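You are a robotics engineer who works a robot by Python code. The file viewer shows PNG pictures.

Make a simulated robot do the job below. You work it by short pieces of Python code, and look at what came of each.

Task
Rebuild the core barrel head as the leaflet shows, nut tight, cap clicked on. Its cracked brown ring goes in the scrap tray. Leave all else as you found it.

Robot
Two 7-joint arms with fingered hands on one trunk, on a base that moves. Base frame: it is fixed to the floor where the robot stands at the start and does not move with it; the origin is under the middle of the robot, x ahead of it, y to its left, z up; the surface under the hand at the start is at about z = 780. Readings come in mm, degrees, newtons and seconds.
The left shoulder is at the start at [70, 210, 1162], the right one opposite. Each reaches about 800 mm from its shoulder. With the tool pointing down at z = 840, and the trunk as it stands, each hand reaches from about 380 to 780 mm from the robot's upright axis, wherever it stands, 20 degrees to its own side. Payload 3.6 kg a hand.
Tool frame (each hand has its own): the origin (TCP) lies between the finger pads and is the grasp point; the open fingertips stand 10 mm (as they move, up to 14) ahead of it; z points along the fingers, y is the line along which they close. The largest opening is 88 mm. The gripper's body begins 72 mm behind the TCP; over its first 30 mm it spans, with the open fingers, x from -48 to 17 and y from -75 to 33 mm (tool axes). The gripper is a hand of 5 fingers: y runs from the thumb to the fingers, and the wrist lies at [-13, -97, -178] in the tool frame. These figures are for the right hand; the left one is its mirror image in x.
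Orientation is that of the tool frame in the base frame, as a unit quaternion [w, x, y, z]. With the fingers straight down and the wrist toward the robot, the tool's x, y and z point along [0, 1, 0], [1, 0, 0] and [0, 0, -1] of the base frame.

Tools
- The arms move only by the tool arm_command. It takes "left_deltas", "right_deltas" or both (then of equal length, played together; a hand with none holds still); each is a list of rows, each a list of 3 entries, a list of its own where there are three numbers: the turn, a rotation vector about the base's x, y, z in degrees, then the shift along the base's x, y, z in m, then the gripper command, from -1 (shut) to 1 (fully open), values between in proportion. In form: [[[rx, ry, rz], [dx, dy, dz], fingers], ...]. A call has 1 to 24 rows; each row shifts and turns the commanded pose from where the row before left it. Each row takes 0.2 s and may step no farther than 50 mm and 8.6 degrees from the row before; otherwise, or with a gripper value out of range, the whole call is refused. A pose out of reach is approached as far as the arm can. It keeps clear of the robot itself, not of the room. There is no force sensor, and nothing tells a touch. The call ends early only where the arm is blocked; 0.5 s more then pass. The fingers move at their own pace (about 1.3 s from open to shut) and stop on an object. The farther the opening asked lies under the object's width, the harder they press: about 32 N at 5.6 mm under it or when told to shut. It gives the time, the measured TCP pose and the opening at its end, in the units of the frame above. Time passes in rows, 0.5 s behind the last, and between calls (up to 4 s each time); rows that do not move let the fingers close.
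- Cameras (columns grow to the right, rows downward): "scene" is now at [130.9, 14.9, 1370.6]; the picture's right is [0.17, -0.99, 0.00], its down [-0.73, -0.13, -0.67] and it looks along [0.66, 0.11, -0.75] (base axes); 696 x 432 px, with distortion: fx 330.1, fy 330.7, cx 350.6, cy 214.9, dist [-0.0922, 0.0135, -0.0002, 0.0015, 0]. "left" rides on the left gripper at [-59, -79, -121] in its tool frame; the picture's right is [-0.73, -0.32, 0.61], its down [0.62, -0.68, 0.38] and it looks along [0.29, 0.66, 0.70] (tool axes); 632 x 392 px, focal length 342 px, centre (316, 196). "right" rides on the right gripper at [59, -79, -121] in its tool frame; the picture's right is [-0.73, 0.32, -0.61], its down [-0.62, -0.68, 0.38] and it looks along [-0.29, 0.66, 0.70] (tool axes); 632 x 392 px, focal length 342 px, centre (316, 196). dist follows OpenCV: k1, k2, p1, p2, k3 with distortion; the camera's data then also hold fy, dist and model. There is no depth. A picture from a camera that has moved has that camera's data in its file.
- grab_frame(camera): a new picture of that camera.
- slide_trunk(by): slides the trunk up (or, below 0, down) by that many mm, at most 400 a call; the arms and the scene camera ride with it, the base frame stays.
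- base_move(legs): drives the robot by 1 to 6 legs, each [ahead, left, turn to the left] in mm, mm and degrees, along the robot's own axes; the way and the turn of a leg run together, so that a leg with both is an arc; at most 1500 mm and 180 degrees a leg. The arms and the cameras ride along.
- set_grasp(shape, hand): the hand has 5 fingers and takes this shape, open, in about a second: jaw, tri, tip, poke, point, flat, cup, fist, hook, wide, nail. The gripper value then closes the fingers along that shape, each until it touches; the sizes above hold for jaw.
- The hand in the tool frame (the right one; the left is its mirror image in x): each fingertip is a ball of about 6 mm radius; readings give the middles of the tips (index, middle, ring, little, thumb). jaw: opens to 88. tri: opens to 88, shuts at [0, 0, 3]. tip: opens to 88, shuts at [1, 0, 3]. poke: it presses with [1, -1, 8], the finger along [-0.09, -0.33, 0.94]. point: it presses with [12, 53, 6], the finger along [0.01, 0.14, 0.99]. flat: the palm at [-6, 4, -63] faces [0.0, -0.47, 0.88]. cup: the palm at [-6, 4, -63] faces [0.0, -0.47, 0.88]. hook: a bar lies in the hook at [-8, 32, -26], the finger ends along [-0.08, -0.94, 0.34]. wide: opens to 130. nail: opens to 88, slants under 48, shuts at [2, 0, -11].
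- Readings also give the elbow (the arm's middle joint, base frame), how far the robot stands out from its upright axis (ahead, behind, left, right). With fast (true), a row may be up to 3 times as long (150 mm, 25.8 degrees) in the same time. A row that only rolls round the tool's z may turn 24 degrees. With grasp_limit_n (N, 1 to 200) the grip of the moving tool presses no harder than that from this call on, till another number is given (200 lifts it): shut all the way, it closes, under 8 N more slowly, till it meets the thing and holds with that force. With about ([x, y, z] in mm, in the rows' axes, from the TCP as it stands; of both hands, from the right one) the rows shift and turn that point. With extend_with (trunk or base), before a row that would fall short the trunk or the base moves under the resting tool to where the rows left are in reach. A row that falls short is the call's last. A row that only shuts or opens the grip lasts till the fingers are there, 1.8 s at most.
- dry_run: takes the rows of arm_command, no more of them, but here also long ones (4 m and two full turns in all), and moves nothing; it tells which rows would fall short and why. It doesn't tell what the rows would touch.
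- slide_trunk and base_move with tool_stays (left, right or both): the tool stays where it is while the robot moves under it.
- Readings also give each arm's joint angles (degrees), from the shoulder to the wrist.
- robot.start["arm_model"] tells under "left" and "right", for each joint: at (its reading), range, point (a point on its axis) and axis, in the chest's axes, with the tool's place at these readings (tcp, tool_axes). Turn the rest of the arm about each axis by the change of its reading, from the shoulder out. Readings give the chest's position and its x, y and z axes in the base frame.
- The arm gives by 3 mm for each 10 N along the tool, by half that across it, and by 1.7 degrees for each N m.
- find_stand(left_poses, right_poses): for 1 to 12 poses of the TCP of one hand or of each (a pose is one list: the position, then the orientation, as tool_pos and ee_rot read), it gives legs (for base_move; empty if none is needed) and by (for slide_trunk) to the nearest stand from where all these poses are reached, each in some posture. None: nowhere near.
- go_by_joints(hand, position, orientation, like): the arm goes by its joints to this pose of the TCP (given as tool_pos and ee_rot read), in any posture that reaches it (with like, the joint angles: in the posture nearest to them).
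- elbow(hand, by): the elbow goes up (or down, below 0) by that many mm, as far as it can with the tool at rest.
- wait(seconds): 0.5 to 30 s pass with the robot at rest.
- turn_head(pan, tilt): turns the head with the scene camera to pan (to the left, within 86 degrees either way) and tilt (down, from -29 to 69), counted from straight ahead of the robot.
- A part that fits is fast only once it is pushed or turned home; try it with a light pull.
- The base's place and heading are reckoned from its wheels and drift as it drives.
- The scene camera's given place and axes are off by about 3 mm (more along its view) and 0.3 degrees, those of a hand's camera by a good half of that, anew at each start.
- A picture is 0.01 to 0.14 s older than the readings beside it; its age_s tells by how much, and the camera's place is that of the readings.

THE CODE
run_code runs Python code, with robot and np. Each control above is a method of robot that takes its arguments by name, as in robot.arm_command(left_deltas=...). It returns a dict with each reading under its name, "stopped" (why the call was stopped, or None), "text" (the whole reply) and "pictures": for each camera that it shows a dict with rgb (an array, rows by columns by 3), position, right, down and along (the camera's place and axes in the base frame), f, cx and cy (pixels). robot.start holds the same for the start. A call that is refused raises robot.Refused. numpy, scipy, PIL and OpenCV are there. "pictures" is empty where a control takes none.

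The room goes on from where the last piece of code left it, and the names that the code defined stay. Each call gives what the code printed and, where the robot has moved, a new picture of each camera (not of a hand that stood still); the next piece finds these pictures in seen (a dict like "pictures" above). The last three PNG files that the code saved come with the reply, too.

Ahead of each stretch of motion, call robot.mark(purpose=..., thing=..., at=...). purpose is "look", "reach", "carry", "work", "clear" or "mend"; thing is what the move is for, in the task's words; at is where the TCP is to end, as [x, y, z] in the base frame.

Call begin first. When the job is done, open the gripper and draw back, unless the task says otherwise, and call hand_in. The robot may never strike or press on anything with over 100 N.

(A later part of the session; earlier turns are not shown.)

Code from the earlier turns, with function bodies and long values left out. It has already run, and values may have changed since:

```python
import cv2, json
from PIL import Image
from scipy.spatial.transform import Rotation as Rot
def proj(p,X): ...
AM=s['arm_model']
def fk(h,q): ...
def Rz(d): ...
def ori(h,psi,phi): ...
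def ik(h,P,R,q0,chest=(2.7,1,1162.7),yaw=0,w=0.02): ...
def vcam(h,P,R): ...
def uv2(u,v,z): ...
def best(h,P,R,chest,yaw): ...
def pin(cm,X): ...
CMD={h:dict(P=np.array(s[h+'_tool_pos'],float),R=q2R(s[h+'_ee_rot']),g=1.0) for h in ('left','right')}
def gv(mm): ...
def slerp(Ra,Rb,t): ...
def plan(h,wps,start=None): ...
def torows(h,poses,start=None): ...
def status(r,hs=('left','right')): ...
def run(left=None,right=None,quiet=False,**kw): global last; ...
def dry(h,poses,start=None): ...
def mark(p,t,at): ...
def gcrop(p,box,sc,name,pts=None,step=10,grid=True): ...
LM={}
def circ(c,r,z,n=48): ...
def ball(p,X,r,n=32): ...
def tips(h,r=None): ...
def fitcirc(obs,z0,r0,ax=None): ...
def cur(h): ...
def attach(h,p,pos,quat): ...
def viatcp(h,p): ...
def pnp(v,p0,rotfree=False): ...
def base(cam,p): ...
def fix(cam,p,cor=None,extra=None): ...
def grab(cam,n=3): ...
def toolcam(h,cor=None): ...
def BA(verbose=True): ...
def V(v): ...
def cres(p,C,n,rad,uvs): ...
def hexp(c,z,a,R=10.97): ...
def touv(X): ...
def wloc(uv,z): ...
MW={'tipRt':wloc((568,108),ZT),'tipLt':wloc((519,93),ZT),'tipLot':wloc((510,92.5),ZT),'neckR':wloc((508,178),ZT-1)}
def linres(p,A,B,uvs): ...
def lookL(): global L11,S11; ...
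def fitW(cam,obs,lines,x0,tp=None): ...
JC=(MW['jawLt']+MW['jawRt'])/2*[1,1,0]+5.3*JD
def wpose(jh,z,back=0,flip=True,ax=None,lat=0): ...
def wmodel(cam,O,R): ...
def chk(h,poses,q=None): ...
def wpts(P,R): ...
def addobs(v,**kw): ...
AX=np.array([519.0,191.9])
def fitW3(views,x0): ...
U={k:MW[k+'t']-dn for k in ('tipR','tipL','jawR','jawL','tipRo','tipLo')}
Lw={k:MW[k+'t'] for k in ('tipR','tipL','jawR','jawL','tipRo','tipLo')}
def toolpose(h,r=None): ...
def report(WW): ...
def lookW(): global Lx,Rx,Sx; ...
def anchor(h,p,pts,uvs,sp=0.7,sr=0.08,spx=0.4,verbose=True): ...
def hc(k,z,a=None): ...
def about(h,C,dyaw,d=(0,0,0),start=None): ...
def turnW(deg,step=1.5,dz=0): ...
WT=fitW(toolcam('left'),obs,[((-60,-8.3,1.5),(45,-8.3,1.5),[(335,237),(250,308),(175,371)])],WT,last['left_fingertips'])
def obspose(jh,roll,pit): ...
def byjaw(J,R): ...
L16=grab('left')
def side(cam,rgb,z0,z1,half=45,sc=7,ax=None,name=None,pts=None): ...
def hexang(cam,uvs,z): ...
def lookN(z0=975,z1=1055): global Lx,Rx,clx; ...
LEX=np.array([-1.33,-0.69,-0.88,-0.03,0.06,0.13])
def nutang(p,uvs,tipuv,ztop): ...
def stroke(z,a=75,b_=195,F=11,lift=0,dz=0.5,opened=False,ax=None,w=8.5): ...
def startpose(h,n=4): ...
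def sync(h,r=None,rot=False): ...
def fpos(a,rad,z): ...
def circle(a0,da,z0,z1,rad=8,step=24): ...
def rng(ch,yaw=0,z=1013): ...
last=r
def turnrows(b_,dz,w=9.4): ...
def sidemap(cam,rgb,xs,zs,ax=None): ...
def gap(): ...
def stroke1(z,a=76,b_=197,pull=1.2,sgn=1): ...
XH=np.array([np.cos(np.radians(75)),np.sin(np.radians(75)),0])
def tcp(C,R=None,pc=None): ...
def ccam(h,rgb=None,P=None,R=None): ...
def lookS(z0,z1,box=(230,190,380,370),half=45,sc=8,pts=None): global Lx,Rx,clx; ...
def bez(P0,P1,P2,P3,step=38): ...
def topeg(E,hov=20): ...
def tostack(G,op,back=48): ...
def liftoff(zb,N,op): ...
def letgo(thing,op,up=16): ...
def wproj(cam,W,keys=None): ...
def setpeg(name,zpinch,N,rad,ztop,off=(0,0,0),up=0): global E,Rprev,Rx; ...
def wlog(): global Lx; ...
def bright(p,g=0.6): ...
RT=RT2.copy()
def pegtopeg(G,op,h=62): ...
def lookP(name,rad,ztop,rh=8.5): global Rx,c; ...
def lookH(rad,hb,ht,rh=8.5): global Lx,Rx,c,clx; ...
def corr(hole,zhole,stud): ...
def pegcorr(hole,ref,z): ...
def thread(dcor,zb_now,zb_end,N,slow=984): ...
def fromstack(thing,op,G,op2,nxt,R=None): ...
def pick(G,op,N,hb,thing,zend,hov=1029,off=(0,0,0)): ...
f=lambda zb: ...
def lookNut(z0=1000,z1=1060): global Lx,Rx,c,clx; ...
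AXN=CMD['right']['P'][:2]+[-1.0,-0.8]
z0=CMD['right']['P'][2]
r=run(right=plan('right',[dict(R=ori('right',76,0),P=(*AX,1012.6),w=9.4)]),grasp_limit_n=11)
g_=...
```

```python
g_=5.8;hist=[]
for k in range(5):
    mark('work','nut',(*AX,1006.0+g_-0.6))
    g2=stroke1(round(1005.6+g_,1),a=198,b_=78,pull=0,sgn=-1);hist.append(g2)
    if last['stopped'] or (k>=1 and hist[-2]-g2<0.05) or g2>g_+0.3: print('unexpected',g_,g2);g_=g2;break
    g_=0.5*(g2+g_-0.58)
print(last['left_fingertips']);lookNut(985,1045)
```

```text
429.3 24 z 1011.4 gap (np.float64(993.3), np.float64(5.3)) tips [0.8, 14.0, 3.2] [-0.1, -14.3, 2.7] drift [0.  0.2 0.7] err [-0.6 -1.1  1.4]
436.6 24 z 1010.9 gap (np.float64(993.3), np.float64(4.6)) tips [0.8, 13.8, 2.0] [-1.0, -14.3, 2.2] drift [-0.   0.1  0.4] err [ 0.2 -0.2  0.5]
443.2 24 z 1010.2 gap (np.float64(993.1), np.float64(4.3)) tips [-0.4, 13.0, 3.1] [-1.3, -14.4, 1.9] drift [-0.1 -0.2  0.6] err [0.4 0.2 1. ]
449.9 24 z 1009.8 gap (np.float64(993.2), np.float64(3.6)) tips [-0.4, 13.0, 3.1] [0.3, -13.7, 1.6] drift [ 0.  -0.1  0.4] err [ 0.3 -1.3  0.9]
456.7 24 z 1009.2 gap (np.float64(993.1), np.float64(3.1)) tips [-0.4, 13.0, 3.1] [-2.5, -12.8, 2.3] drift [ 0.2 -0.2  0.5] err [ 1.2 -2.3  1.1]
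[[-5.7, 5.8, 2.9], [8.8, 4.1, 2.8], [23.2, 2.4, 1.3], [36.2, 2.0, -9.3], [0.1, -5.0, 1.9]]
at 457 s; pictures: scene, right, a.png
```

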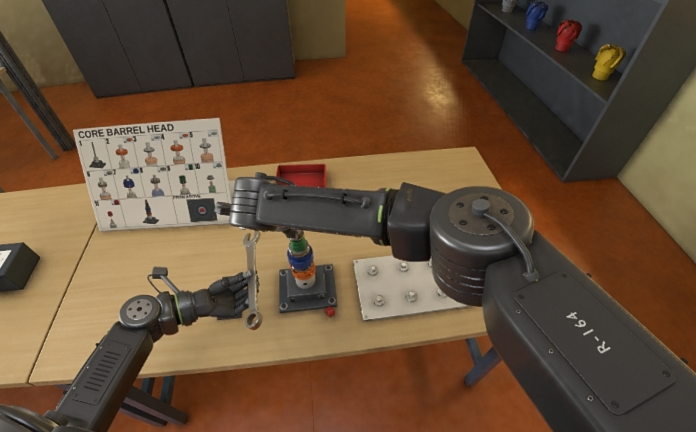

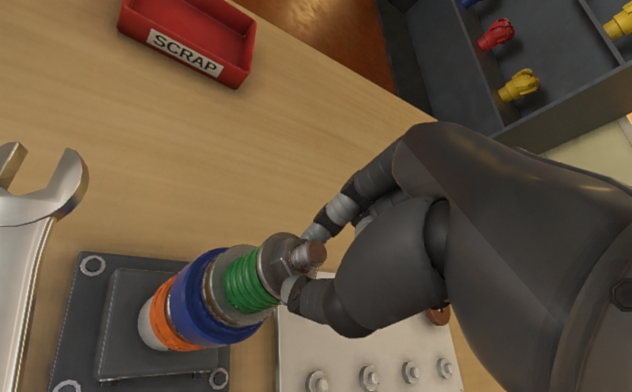

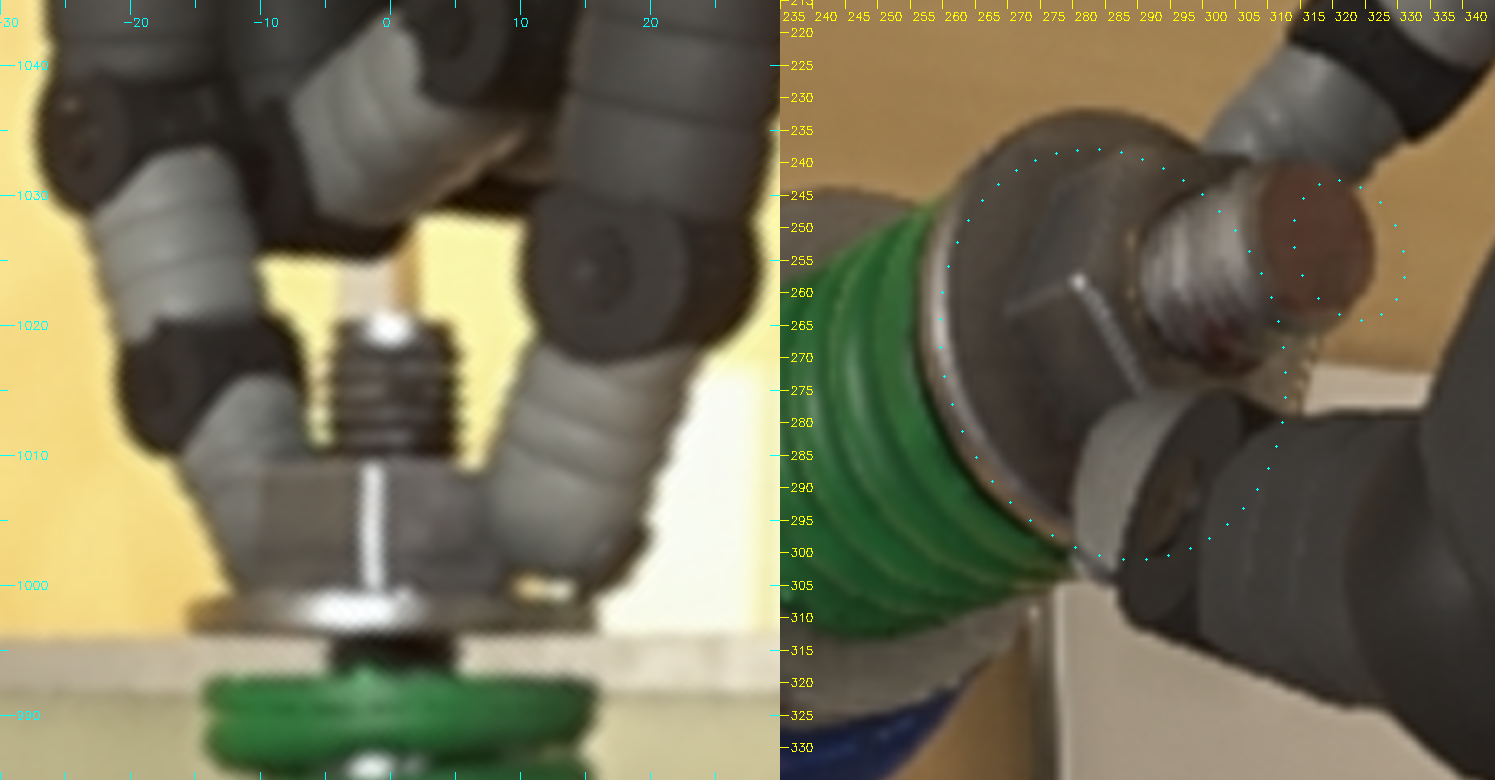

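```python
g_=3.2;hist=[]
for k in range(4):
    mark('work','nut',(*AX,1005.6+g_-0.6))
    g2=stroke1(round(1005.6+g_,1),a=198,b_=78,pull=0,sgn=-1);hist.append(g2)
    if last['stopped'] or (k>=1 and hist[-2]-g2<0.05) or g2>g_+0.3: print('unexpected',g_,g2);g_=g2;break
    g_=0.5*(g2+g_-0.55)
print(last['left_fingertips']);lookNut(985,1045)
```

```text
463.6 24 z 1008.8 gap (np.float64(993.1), np.float64(2.7)) tips [-0.4, 13.0, 3.1] [0.4, -13.3, 1.9] drift [-0.2  0.3  0.5] err [ 0.1 -0.2  1.3]
470.3 24 z 1008.3 gap (np.float64(993.2), np.float64(2.1)) tips [0.7, 12.6, 2.3] [-0.2, -13.1, 2.1] drift [-0.2 -0.3  0.7] err [ 0.4 -1.1  0. ]
476.9 24 z 1007.7 gap (np.float64(993.2), np.float64(1.6)) tips [0.1, 12.9, 2.0] [-1.3, -13.9, 1.9] drift [ 0.4 -0.1  0.5] err [0.9 0.1 0.5]
483.8 24 z 1007.2 gap (np.float64(993.3), np.float64(1.2)) tips [-0.1, 14.3, 3.4] [-2.3, -13.7, 2.1] drift [-0.4  0.3  0.9] err [ 1.1 -1.4  1.2]
[[-5.7, 5.8, 2.9], [8.8, 4.1, 2.8], [23.2, 2.4, 1.3], [36.2, 2.0, -9.3], [0.1, -5.0, 1.9]]
at 484 s; pictures: scene, a.png
```

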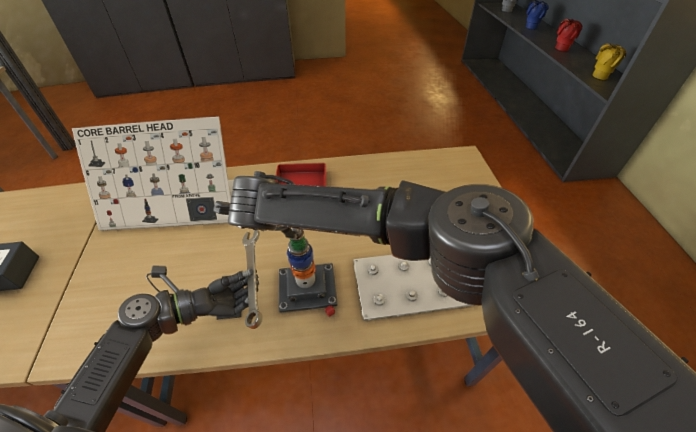

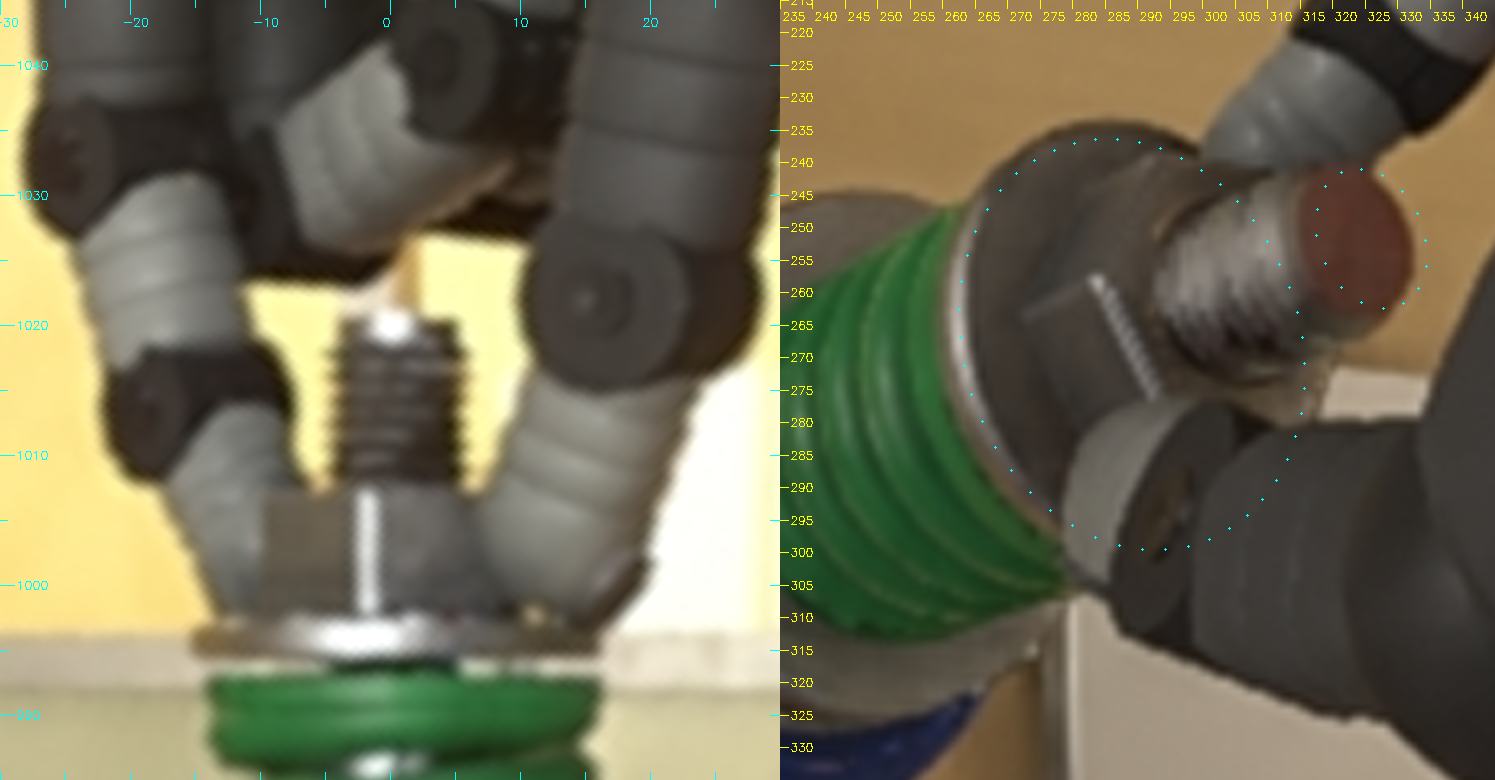

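```python
ims=[]
for z in (1006.8,1006.3):
    mark('work','nut',(*AX,z-0.55))
    stroke1(z,a=198,b_=78,pull=0,sgn=-1);lookNut(985,1030);ims.append(np.array(Image.open('a.png')))
Image.fromarray(np.vstack(ims)).save('a.png');print(last['left_fingertips'])
```

```text
491.2 24 z 1006.8 gap (np.float64(993.6), np.float64(0.6)) tips [-0.1, 14.3, 3.4] [-1.0, -12.7, 2.2] drift [ 0.1 -0.3  0.5] err [-0.1 -0.2  1.1]
498.0 24 z 1006.3 gap (np.float64(1019.6), np.float64(3.2)) tips [0.2, 12.6, 3.3] [-0.3, -13.9, 3.9] drift [0.5 0.2 0.7] err [-0.3 -1.   1. ]
[[-5.7, 5.8, 2.9], [8.8, 4.1, 2.8], [23.2, 2.4, 1.3], [36.2, 2.0, -9.3], [0.1, -5.0, 1.9]]
at 498 s; pictures: scene, right, a.png
```

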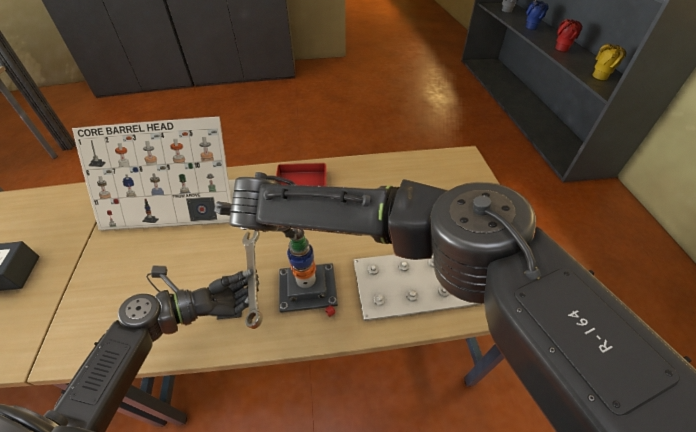

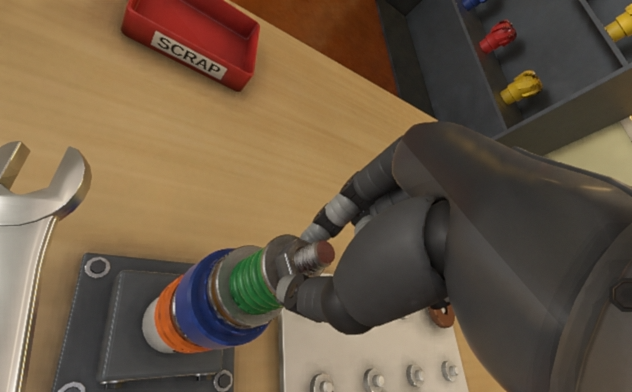

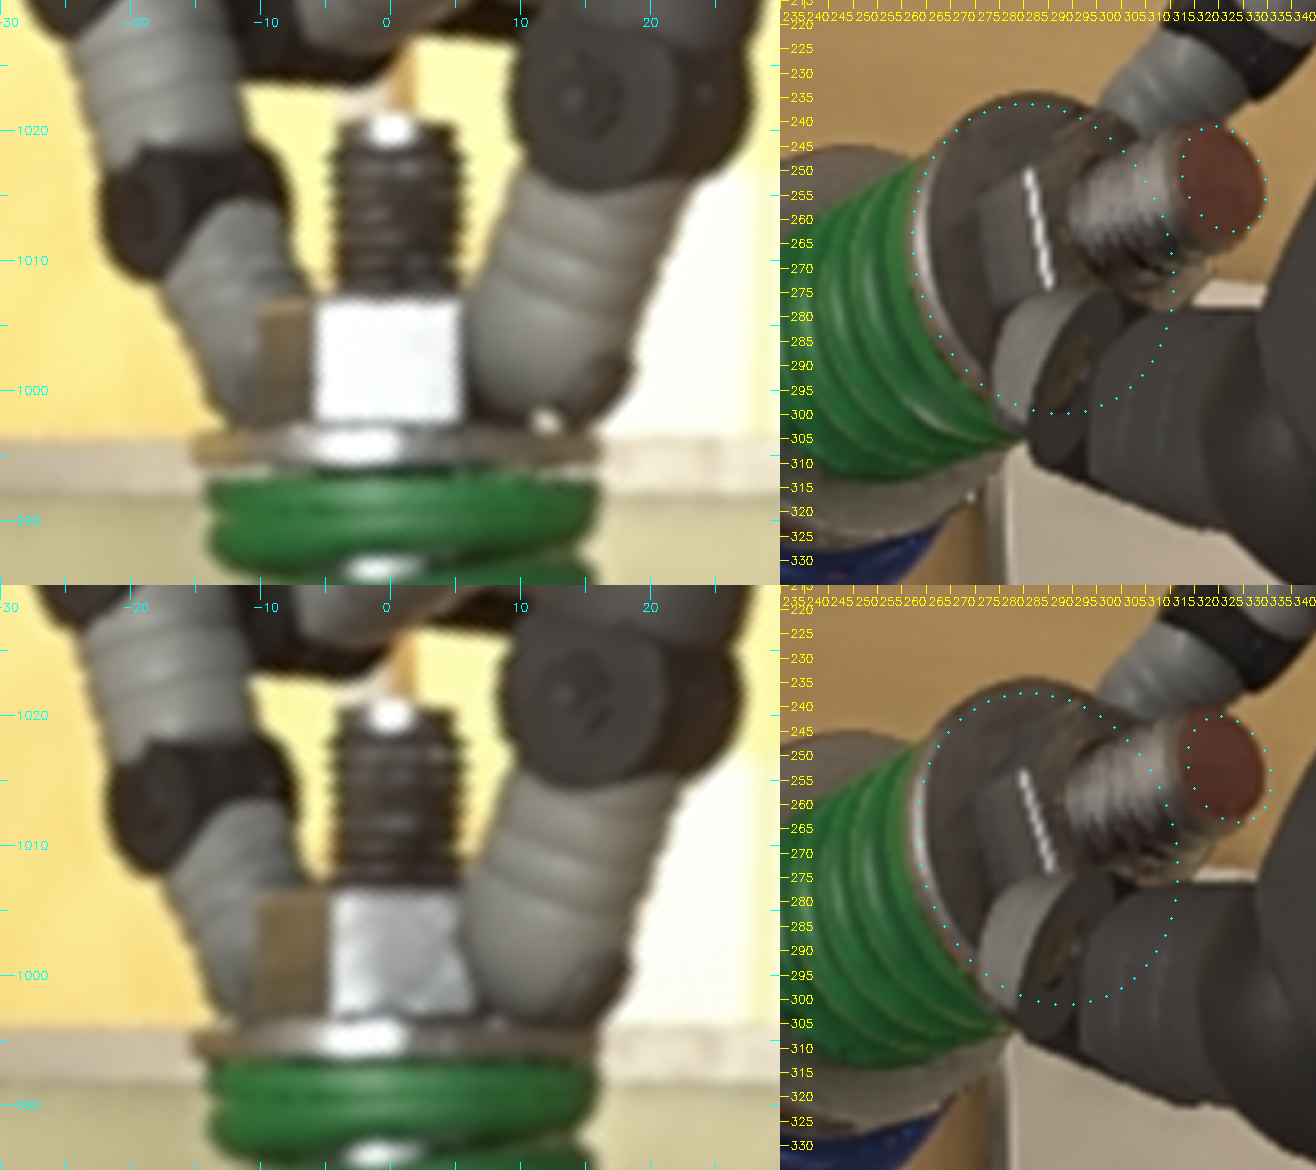

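```python
mark('work','nut',(*AX,1005.8))
stroke1(1006.2,a=198,b_=108,pull=0.15,sgn=-1);lookNut(985,1030)
```

```text
504.3 21 z 1006.2 gap (np.float64(1009.7), np.float64(15.0)) tips [1.8, 13.4, 2.0] [2.2, -12.4, 1.6] drift [-0.6 -0.4 -0.3] err [ 1.  -0.4  1.6]
at 504 s; pictures: scene, right, a.png
```

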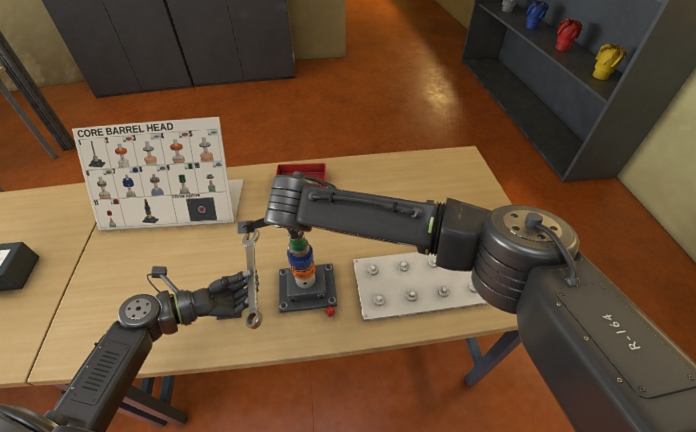

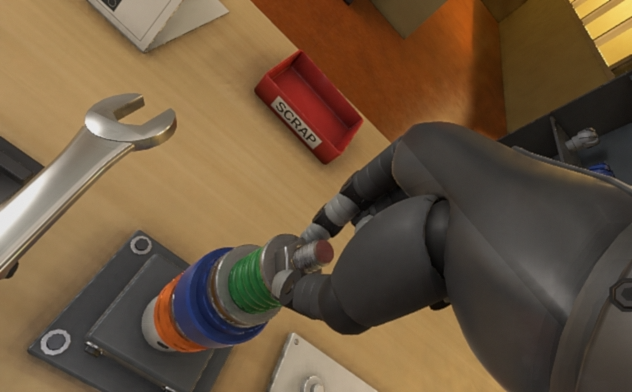

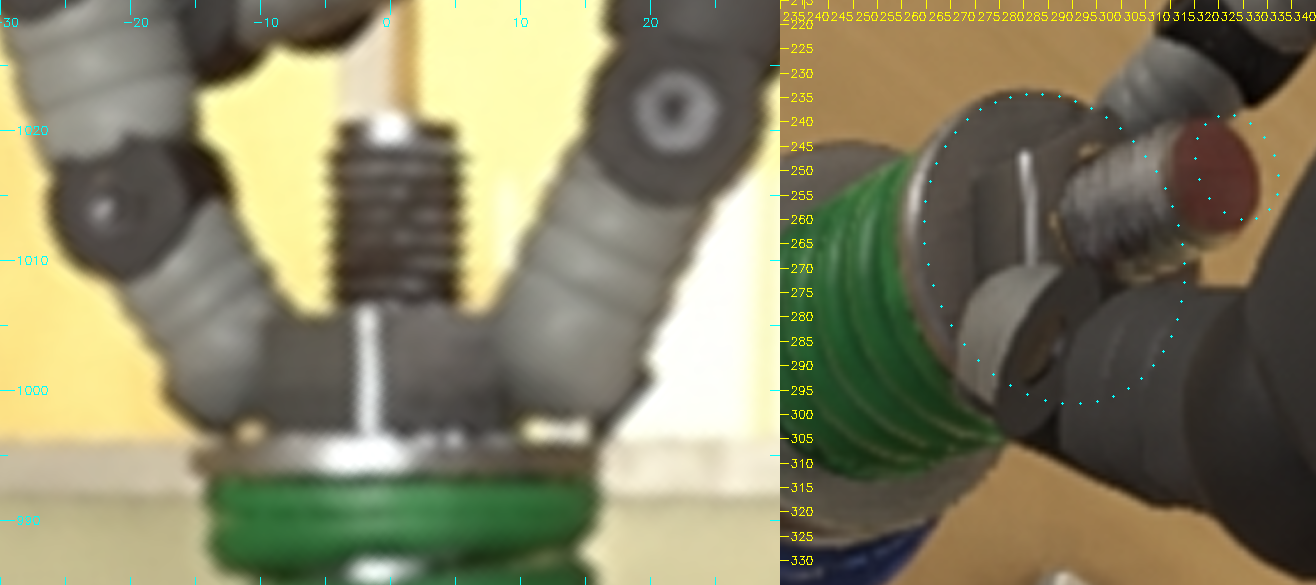

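```python
Lc=grab('left',10);cc=fix('left',Lc,extra=LEX)
cur=side(cc,Lc['rgb'],985,1030,30,13)
c16=fix('left',L16,extra=LEX);old=side(c16,L16['rgb'],985,1030,30,13)
S_={'71deg loose (L16)':old,'two strokes ago':ims[0][:,:780],'one stroke ago':ims[1][:,:780],'now':cur}
def prof(im,x0,x1): return im[:,int((x0+30)*13):int((x1+30)*13)].astype(float).mean((1,2))
def edge(im,x0,x1,za,zb):
    p=prof(im,x0,x1);z=1030-np.arange(len(p))/13;m=(z>za)&(z<zb);g=np.abs(np.gradient(cv2.GaussianBlur(p[:,None],(1,0),sigmaX=0.1,sigmaY=3)[:,0]))[m]**2
    return (g*z[m]).sum()/g.sum()
for k,im in S_.items():
    tip=edge(im,2.8,4.2,1019,1023);fl=edge(im,-14.3,-12.8,995,999);sp=edge(im,-13,-9,985.5,989)
    print(k,'tip',round(tip,2),'flange top',round(fl,2),'coil',round(sp,2),'tip-flange',round(tip-fl,2),'flange-coil',round(fl-sp,2))
Image.fromarray(np.vstack([np.hstack([v[:,130:650] for v in list(S_.values())[:2]]),np.hstack([v[:,130:650] for v in list(S_.values())[2:]])])).save('a.png')
```

```text
71deg loose (L16) tip 1021.97 flange top 997.77 coil 986.91 tip-flange 24.2 flange-coil 10.87
two strokes ago tip 1020.6 flange top 997.82 coil 985.98 tip-flange 22.77 flange-coil 11.85
one stroke ago tip 1020.58 flange top 996.65 coil 985.95 tip-flange 23.93 flange-coil 10.7
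now tip 1020.54 flange top 996.72 coil 985.92 tip-flange 23.83 flange-coil 10.8
at 504 s; pictures: a.png
```

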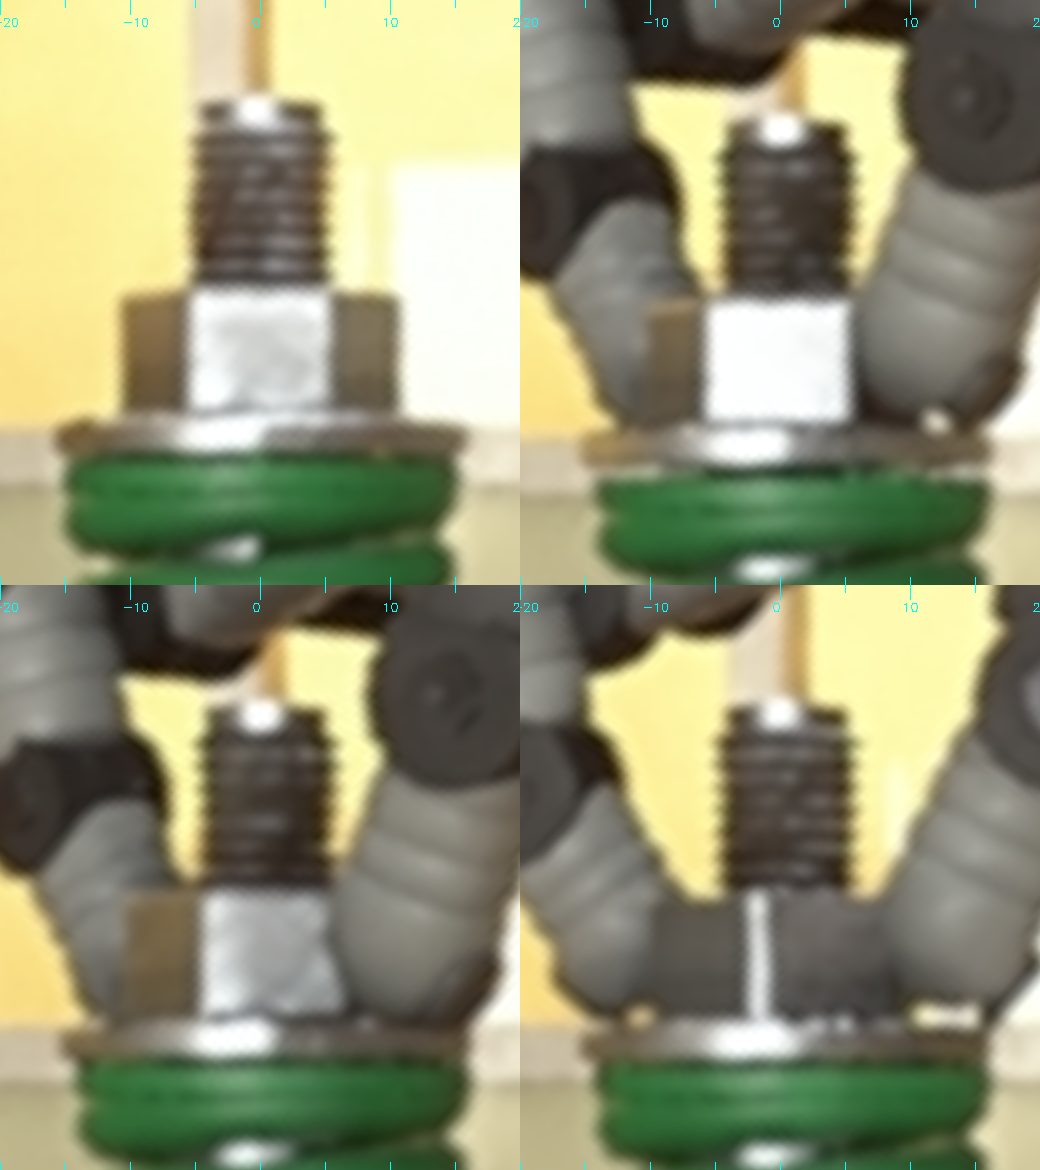

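```python
print(sync('left'),CMD['left'])
Lx=grab('left',6);Rx=grab('right',6);Sx=grab('scene',6)
cl_=ccam('left',Lx['rgb']);cr_=ccam('right',Rx['rgb']);PL,RL=CMD['left']['P'],CMD['left']['R']
W0=(PL+RL@WT[0],RL@WT[1]);Uv=np.array(list(U.values()))
a=gcrop(Lx,(440,60,550,180),7,None,[proj(cl_,W0[0]+Uv@W0[1].T)],step=5);b=gcrop(Rx,(75,70,195,190),7,None,[proj(cr_,W0[0]+Uv@W0[1].T)],step=5)
Image.fromarray(np.hstack([a,b])).save('a.png');gcrop(Sx,(235,300,275,340),14,'b.png',step=5);
```

```text
[-0.1  1.   0.8] {'P': array([434.9, 266. , 960.8]), 'R': array([[-0.8,  0.3,  0.5],
       [-0.6, -0.3, -0.7],
       [-0.1, -0.9,  0.4]]), 'g': -1}
at 504 s; pictures: scene, a.png, b.png
```

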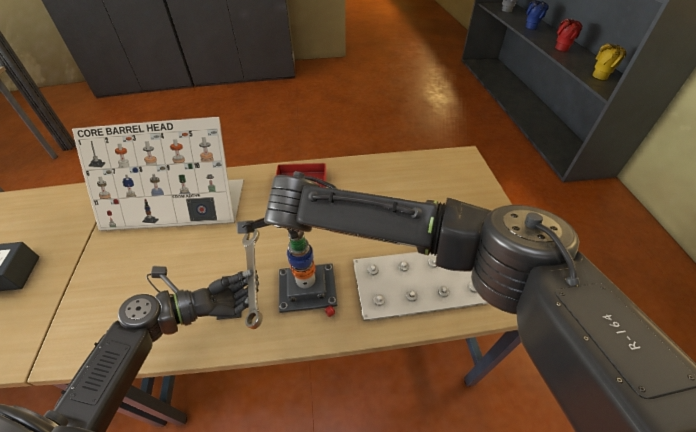

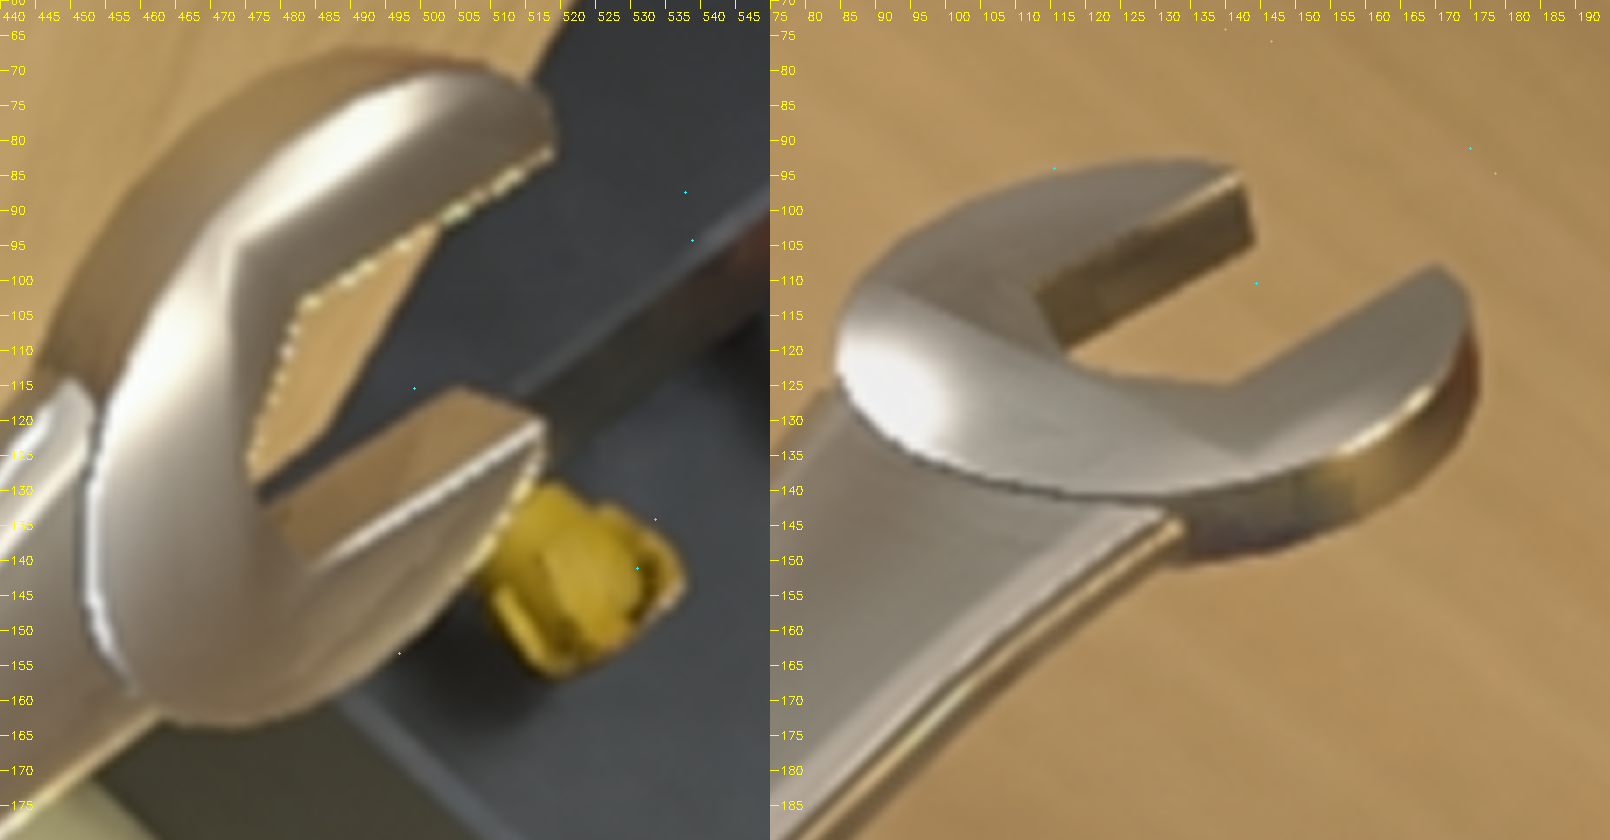

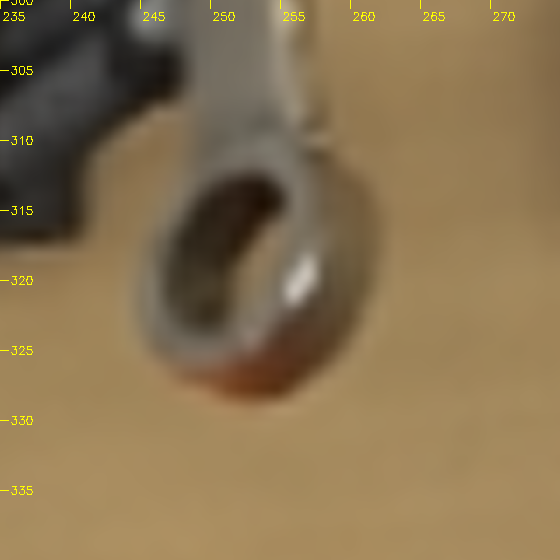

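```python
cs_=fix('scene',Sx)
cra=cr_;print(proj(cr_,np.array([LM['stip']])))
obsL=[(U['tipR'],(519.3,82.5)),(U['jawR'],(483.2,104)),(U['tipL'],(517.7,120)),(Lw['tipL'],(505.5,115)),(U['jawL'],(483.5,142)),(Lw['jawL'],(476.5,131.5)),(MW['neckRm'],(448,113.5))]
obsR=[(U['tipR'],(142.3,95)),(Lw['tipR'],(144.5,104.7)),(U['jawR'],(111.8,111.3)),(Lw['jawR'],(116.5,120.7)),(U['tipL'],(170,107.7)),(U['jawL'],(141.3,125.3))]
obsS=[((-104.2,0,-1),(251,318.2))]
Wn=fitW3([(cl_,obsL,[],1),(cr_,obsR,[],0.7),(cs_,obsS,[],0.7)],W0)
WTold=WT;WT=(RL.T@(Wn[0]-PL),RL.T@Wn[1]);print(WT[0],np.round(WT[1],3).tolist(),np.degrees(Rot.from_matrix(WT[1]@WTold[1].T).as_rotvec()))
print('tips in wrench frame\n',(np.array(last['left_fingertips'])-WT[0])@WT[1])
ch=np.array(last['chest position']);q=np.array(last['left_joint angles'])
q0=q.copy()
for jh in (-10,-20,-30,-40,-50,-60,-70):
    P,R=wpose(jh,1004.6,0);q0,e,m=ik('left',P,R,q0,ch);print(jh,P,np.round(q0).tolist(),round(e,1),round(m))
q0=q.copy()
for jh in (0,10,20,30,40,50):
    P,R=wpose(jh,1004.6,0);q0,e,m=ik('left',P,R,q0,ch);print(jh,P,np.round(q0).tolist(),round(e,1),round(m))
print(AM['left']['range'])
```

```text
[[328.7 249.1]]
res [-1.3 -2.1 -0.7 -0.9 -0.7  0.1 -1.1  1.3  0.6 -1.  -4.2  4.9 -0.1  1.1  0.5 -4.1  0.8 -3.4  0.9 -4.5  0.1 -3.3  0.6 -3.8  0.1 -4.3  0.9  0.6] sd [0.6 1.3 1.8 1.5 0.9 0.7]
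[-0.7 -1.6  2.2] [[-0.957, 0.125, 0.262], [0.242, -0.157, 0.958], [0.16, 0.98, 0.12]] [-0.2 -1.  -5.7]
tips in wrench frame
 [[  6.6  -1.1   5.9]
 [ -7.7   0.8   8. ]
 [-22.1   1.4  10. ]
 [-36.3  -7.3  11.7]
 [ -1.7   0.3  -3.1]]
-10 [ 420.2  187.6 1003.2] [-0.0, 66.0, -24.0, 118.0, 88.0, -42.0, 116.0] 0.0 26
-20 [ 421.   204.8 1003.2] [13.0, 71.0, -36.0, 110.0, 107.0, -46.0, 96.0] 0.0 34
-30 [ 424.7  221.6 1003.2] [29.0, 71.0, -52.0, 101.0, 118.0, -54.0, 80.0] 0.0 27
-40 [ 431.3  237.6 1003.2] [51.0, 69.0, -74.0, 91.0, 128.0, -62.0, 66.0] 0.0 19
-50 [ 440.6  252.1 1003.2] [68.0, 63.0, -94.0, 80.0, 136.0, -70.0, 53.0] 0.0 11
-60 [ 452.2  264.8 1003.2] [78.0, 55.0, -109.0, 67.0, 143.0, -79.0, 40.0] 0.0 2
-70 [ 465.9  275.3 1003.2] [92.0, 42.0, -141.0, 57.0, 164.0, -81.0, 22.0] 7.4 0
0 [ 422.5  170.5 1003.2] [-10.0, 51.0, -10.0, 125.0, 66.0, -51.0, 133.0] 0.0 19
10 [ 427.7  154.1 1003.2] [-13.0, 37.0, -7.0, 130.0, 48.0, -60.0, 143.0] 0.0 14
20 [ 435.6  138.8 1003.2] [-13.0, 22.0, -7.0, 133.0, 31.0, -68.0, 148.0] 0.0 11
30 [ 446.1  125.1 1003.2] [-14.0, 6.0, -7.0, 133.0, 15.0, -72.0, 148.0] 0.0 9
40 [ 458.8  113.5 1003.2] [-14.0, -7.0, -9.0, 132.0, -2.0, -72.0, 150.0] 0.0 9
50 [ 473.3  104.2 1003.2] [-13.0, -13.0, -14.0, 128.0, -17.0, -70.0, 159.0] 0.0 10
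[[-66.0, 170.0], [-23.0, 147.0], [-147.0, 147.0], [2.0, 144.0], [-164.0, 164.0], [-81.0, 81.0], [-172.0, 172.0]]
at 504 s; pictures: none, as the robot has not moved
```

```python
Wn=fitW3([(cl_,obsL[:4]+obsL[6:],[],1),(cr_,obsR,[],0.25),(cs_,obsS,[],0.5)],W0);WT=(RL.T@(Wn[0]-PL),RL.T@Wn[1])
print(WT[0],'tips in wrench frame\n',(np.array(last['left_fingertips'])-WT[0])@WT[1])
JH=-11.7;ZW=1004.6
Pe,Re=wpose(JH,ZW,40);J0=PL+RL@(WT[0]+WT[1]@JC);Je=Pe+Re@(WT[0]+WT[1]@JC);print(J0,Je)
dj=Rz(JH)@np.array([1.,0,0]);B=bez(J0,J0+[-35,0,25],Je-45*dj+[0,25,0],Je,step=17);n=len(B)
wl=[dict(n=2)]+[dict(P=byjaw(j,slerp(RL,Re,min(1,(i+1)/(n-1)))),R=slerp(RL,Re,min(1,(i+1)/(n-1)))) for i,j in enumerate(B)]
pl=plan('left',wl);print(len(pl),np.array([np.r_[p[0],p[0]+p[1]@(WT[0]+WT[1]@JC)] for p in pl]));d=dry('left',pl)
ROBSR=np.array([*AX,1014])-78*XH;P0=CMD['right']['P'];R0_=CMD['right']['R']
prr=plan('right',[dict(g=gv(32)),dict(d=(0,0,14)),dict(P=P0+[0,-10,28],R=slerp(R0_,RT,0.15)),dict(P=ROBSR+[6,25,16],R=slerp(R0_,RT,0.65)),dict(P=ROBSR,R=RT)]);print(len(prr));d=dry('right',prr)
```

```text
res [-0.4 -1.8 -0.1 -0.9 -0.2  0.3 -0.5  1.4  0.3  0.7  0.3 -1.6  0.4 -1.3  0.5 -1.6  0.2 -1.2  0.4 -1.4  0.2 -1.5  1.1  0.7] sd [1.  1.8 2.2 1.7 0.9 1. ]
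[-0.7 -0.2  2.3] tips in wrench frame
 [[  6.3  -1.    4.6]
 [ -8.    1.    6.6]
 [-22.5   1.7   8.3]
 [-36.8  -7.    9.9]
 [ -1.9   0.4  -4.5]]
[526.8 302.9 954.8] [ 479.8  200.  1004.6]
12 [[ 434.9  266.   960.8  526.8  302.9  954.8]
 [ 434.9  266.   960.8  526.8  302.9  954.8]
 [ 425.2  268.4  964.9  518.5  301.8  960.5]
 [ 413.3  267.9  970.3  507.8  297.6  967.3]
 [ 400.4  264.   976.4  496.1  289.9  974.6]
 [ 387.9  257.   982.6  484.5  279.   981.8]
 [ 376.9  247.5  988.7  474.4  265.5  988.6]
 [ 368.7  236.1  994.3  466.9  250.   994.6]
 [ 365.   223.9  999.1  463.7  233.7  999.5]
 [ 366.9  212.8 1002.4  465.9  218.5 1002.8]
 [ 373.4  205.5 1004.2  472.5  207.  1004.3]
 [ 380.7  198.5 1004.5  479.8  200.  1004.6]]
every row is in reach
left fingertips at the last pose, as now bent (base frame): [[388.0, 197.0, 999.0], [374.0, 194.0, 998.0], [360.0, 193.0, 997.0], [345.0, 202.0, 995.0], [380.0, 196.0, 1009.0]]
9
every row is in reach
right fingertips at the last pose, as now bent (base frame): [[513.0, 116.0, 1013.0], [488.0, 86.0, 1051.0], [482.0, 72.0, 1049.0], [478.0, 62.0, 1047.0], [487.0, 123.0, 1013.0]]
at 504 s; pictures: scene
```

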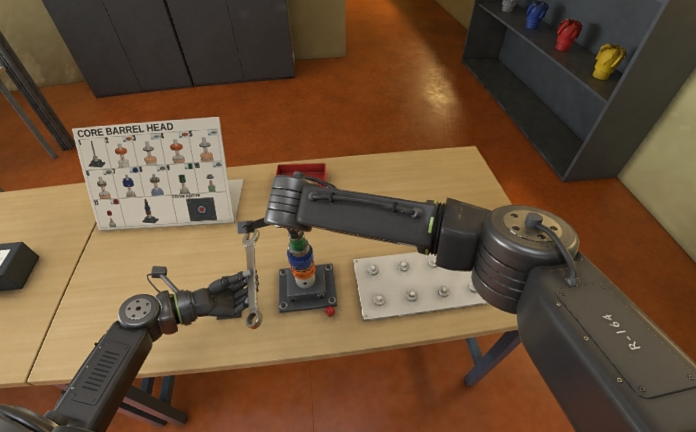

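```python
mark('clear','nut',P0+[0,0,14]);run(right=prr[:2],quiet=True)
mark('reach','nut, with the wrench',Pe)
r=run(left=pl[1:],right=prr[2:]);print(sync('left'),sync('right'),r['left_fingertips'])
def lookJ(boxR=(110,190,230,330),boxL=(440,50,580,190)):
    global Lx,Rx,cl_,cr_
    Lx=grab('left',5);Rx=grab('right',5);cl_=ccam('left',Lx['rgb']);cr_=ccam('right',Rx['rgb']);PL,RL=CMD['left']['P'],CMD['left']['R']
    Wp=PL+RL@WT[0]+Uv@(RL@WT[1]).T;tipc=circ(AX,4.6,1022.1,16)
    gcrop(Rx,boxR,8,'a.png',[proj(cr_,Wp),proj(cr_,tipc)],step=5);gcrop(Lx,boxL,7,'b.png',[proj(cl_,Wp),proj(cl_,tipc)],step=5)
print(proj(ccam('right'),np.array([[*AX,1005],Je])),proj(ccam('left'),np.array([[*AX,1005],Je])))
lookJ((70,200,240,330),(450,40,600,180))
```

```text
t=508.8 left pos [ 381.   199.1 1004.4] err [ 0.3  0.6 -0.1] rot err [-0.4  0.  -0. ] open 0.1 q [-20.8  56.5   0.8 123.9  86.4 -54.5 110.7]
t=508.8 right pos [ 501.2  117.2 1013.7] err [ 2.4  0.6 -0.3] rot err [ 0.  -0.3 -0.1] open 34.1 q [ 64.2  13.5 -90.3 103.1  16.4 -74.4 123. ]
[ 0.3 -0.1 -0.2] [0.1 0.6 0.3] [[-5.7, 5.8, 2.9], [8.8, 4.1, 2.8], [23.2, 2.4, 1.3], [36.2, 2.0, -9.3], [0.1, -5.0, 1.9]]
[[157.4 217.9]
 [102.1 288.1]] [[550.7  74.3]
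 [485.8 115. ]]
at 509 s; pictures: scene, right, left, a.png, b.png
```

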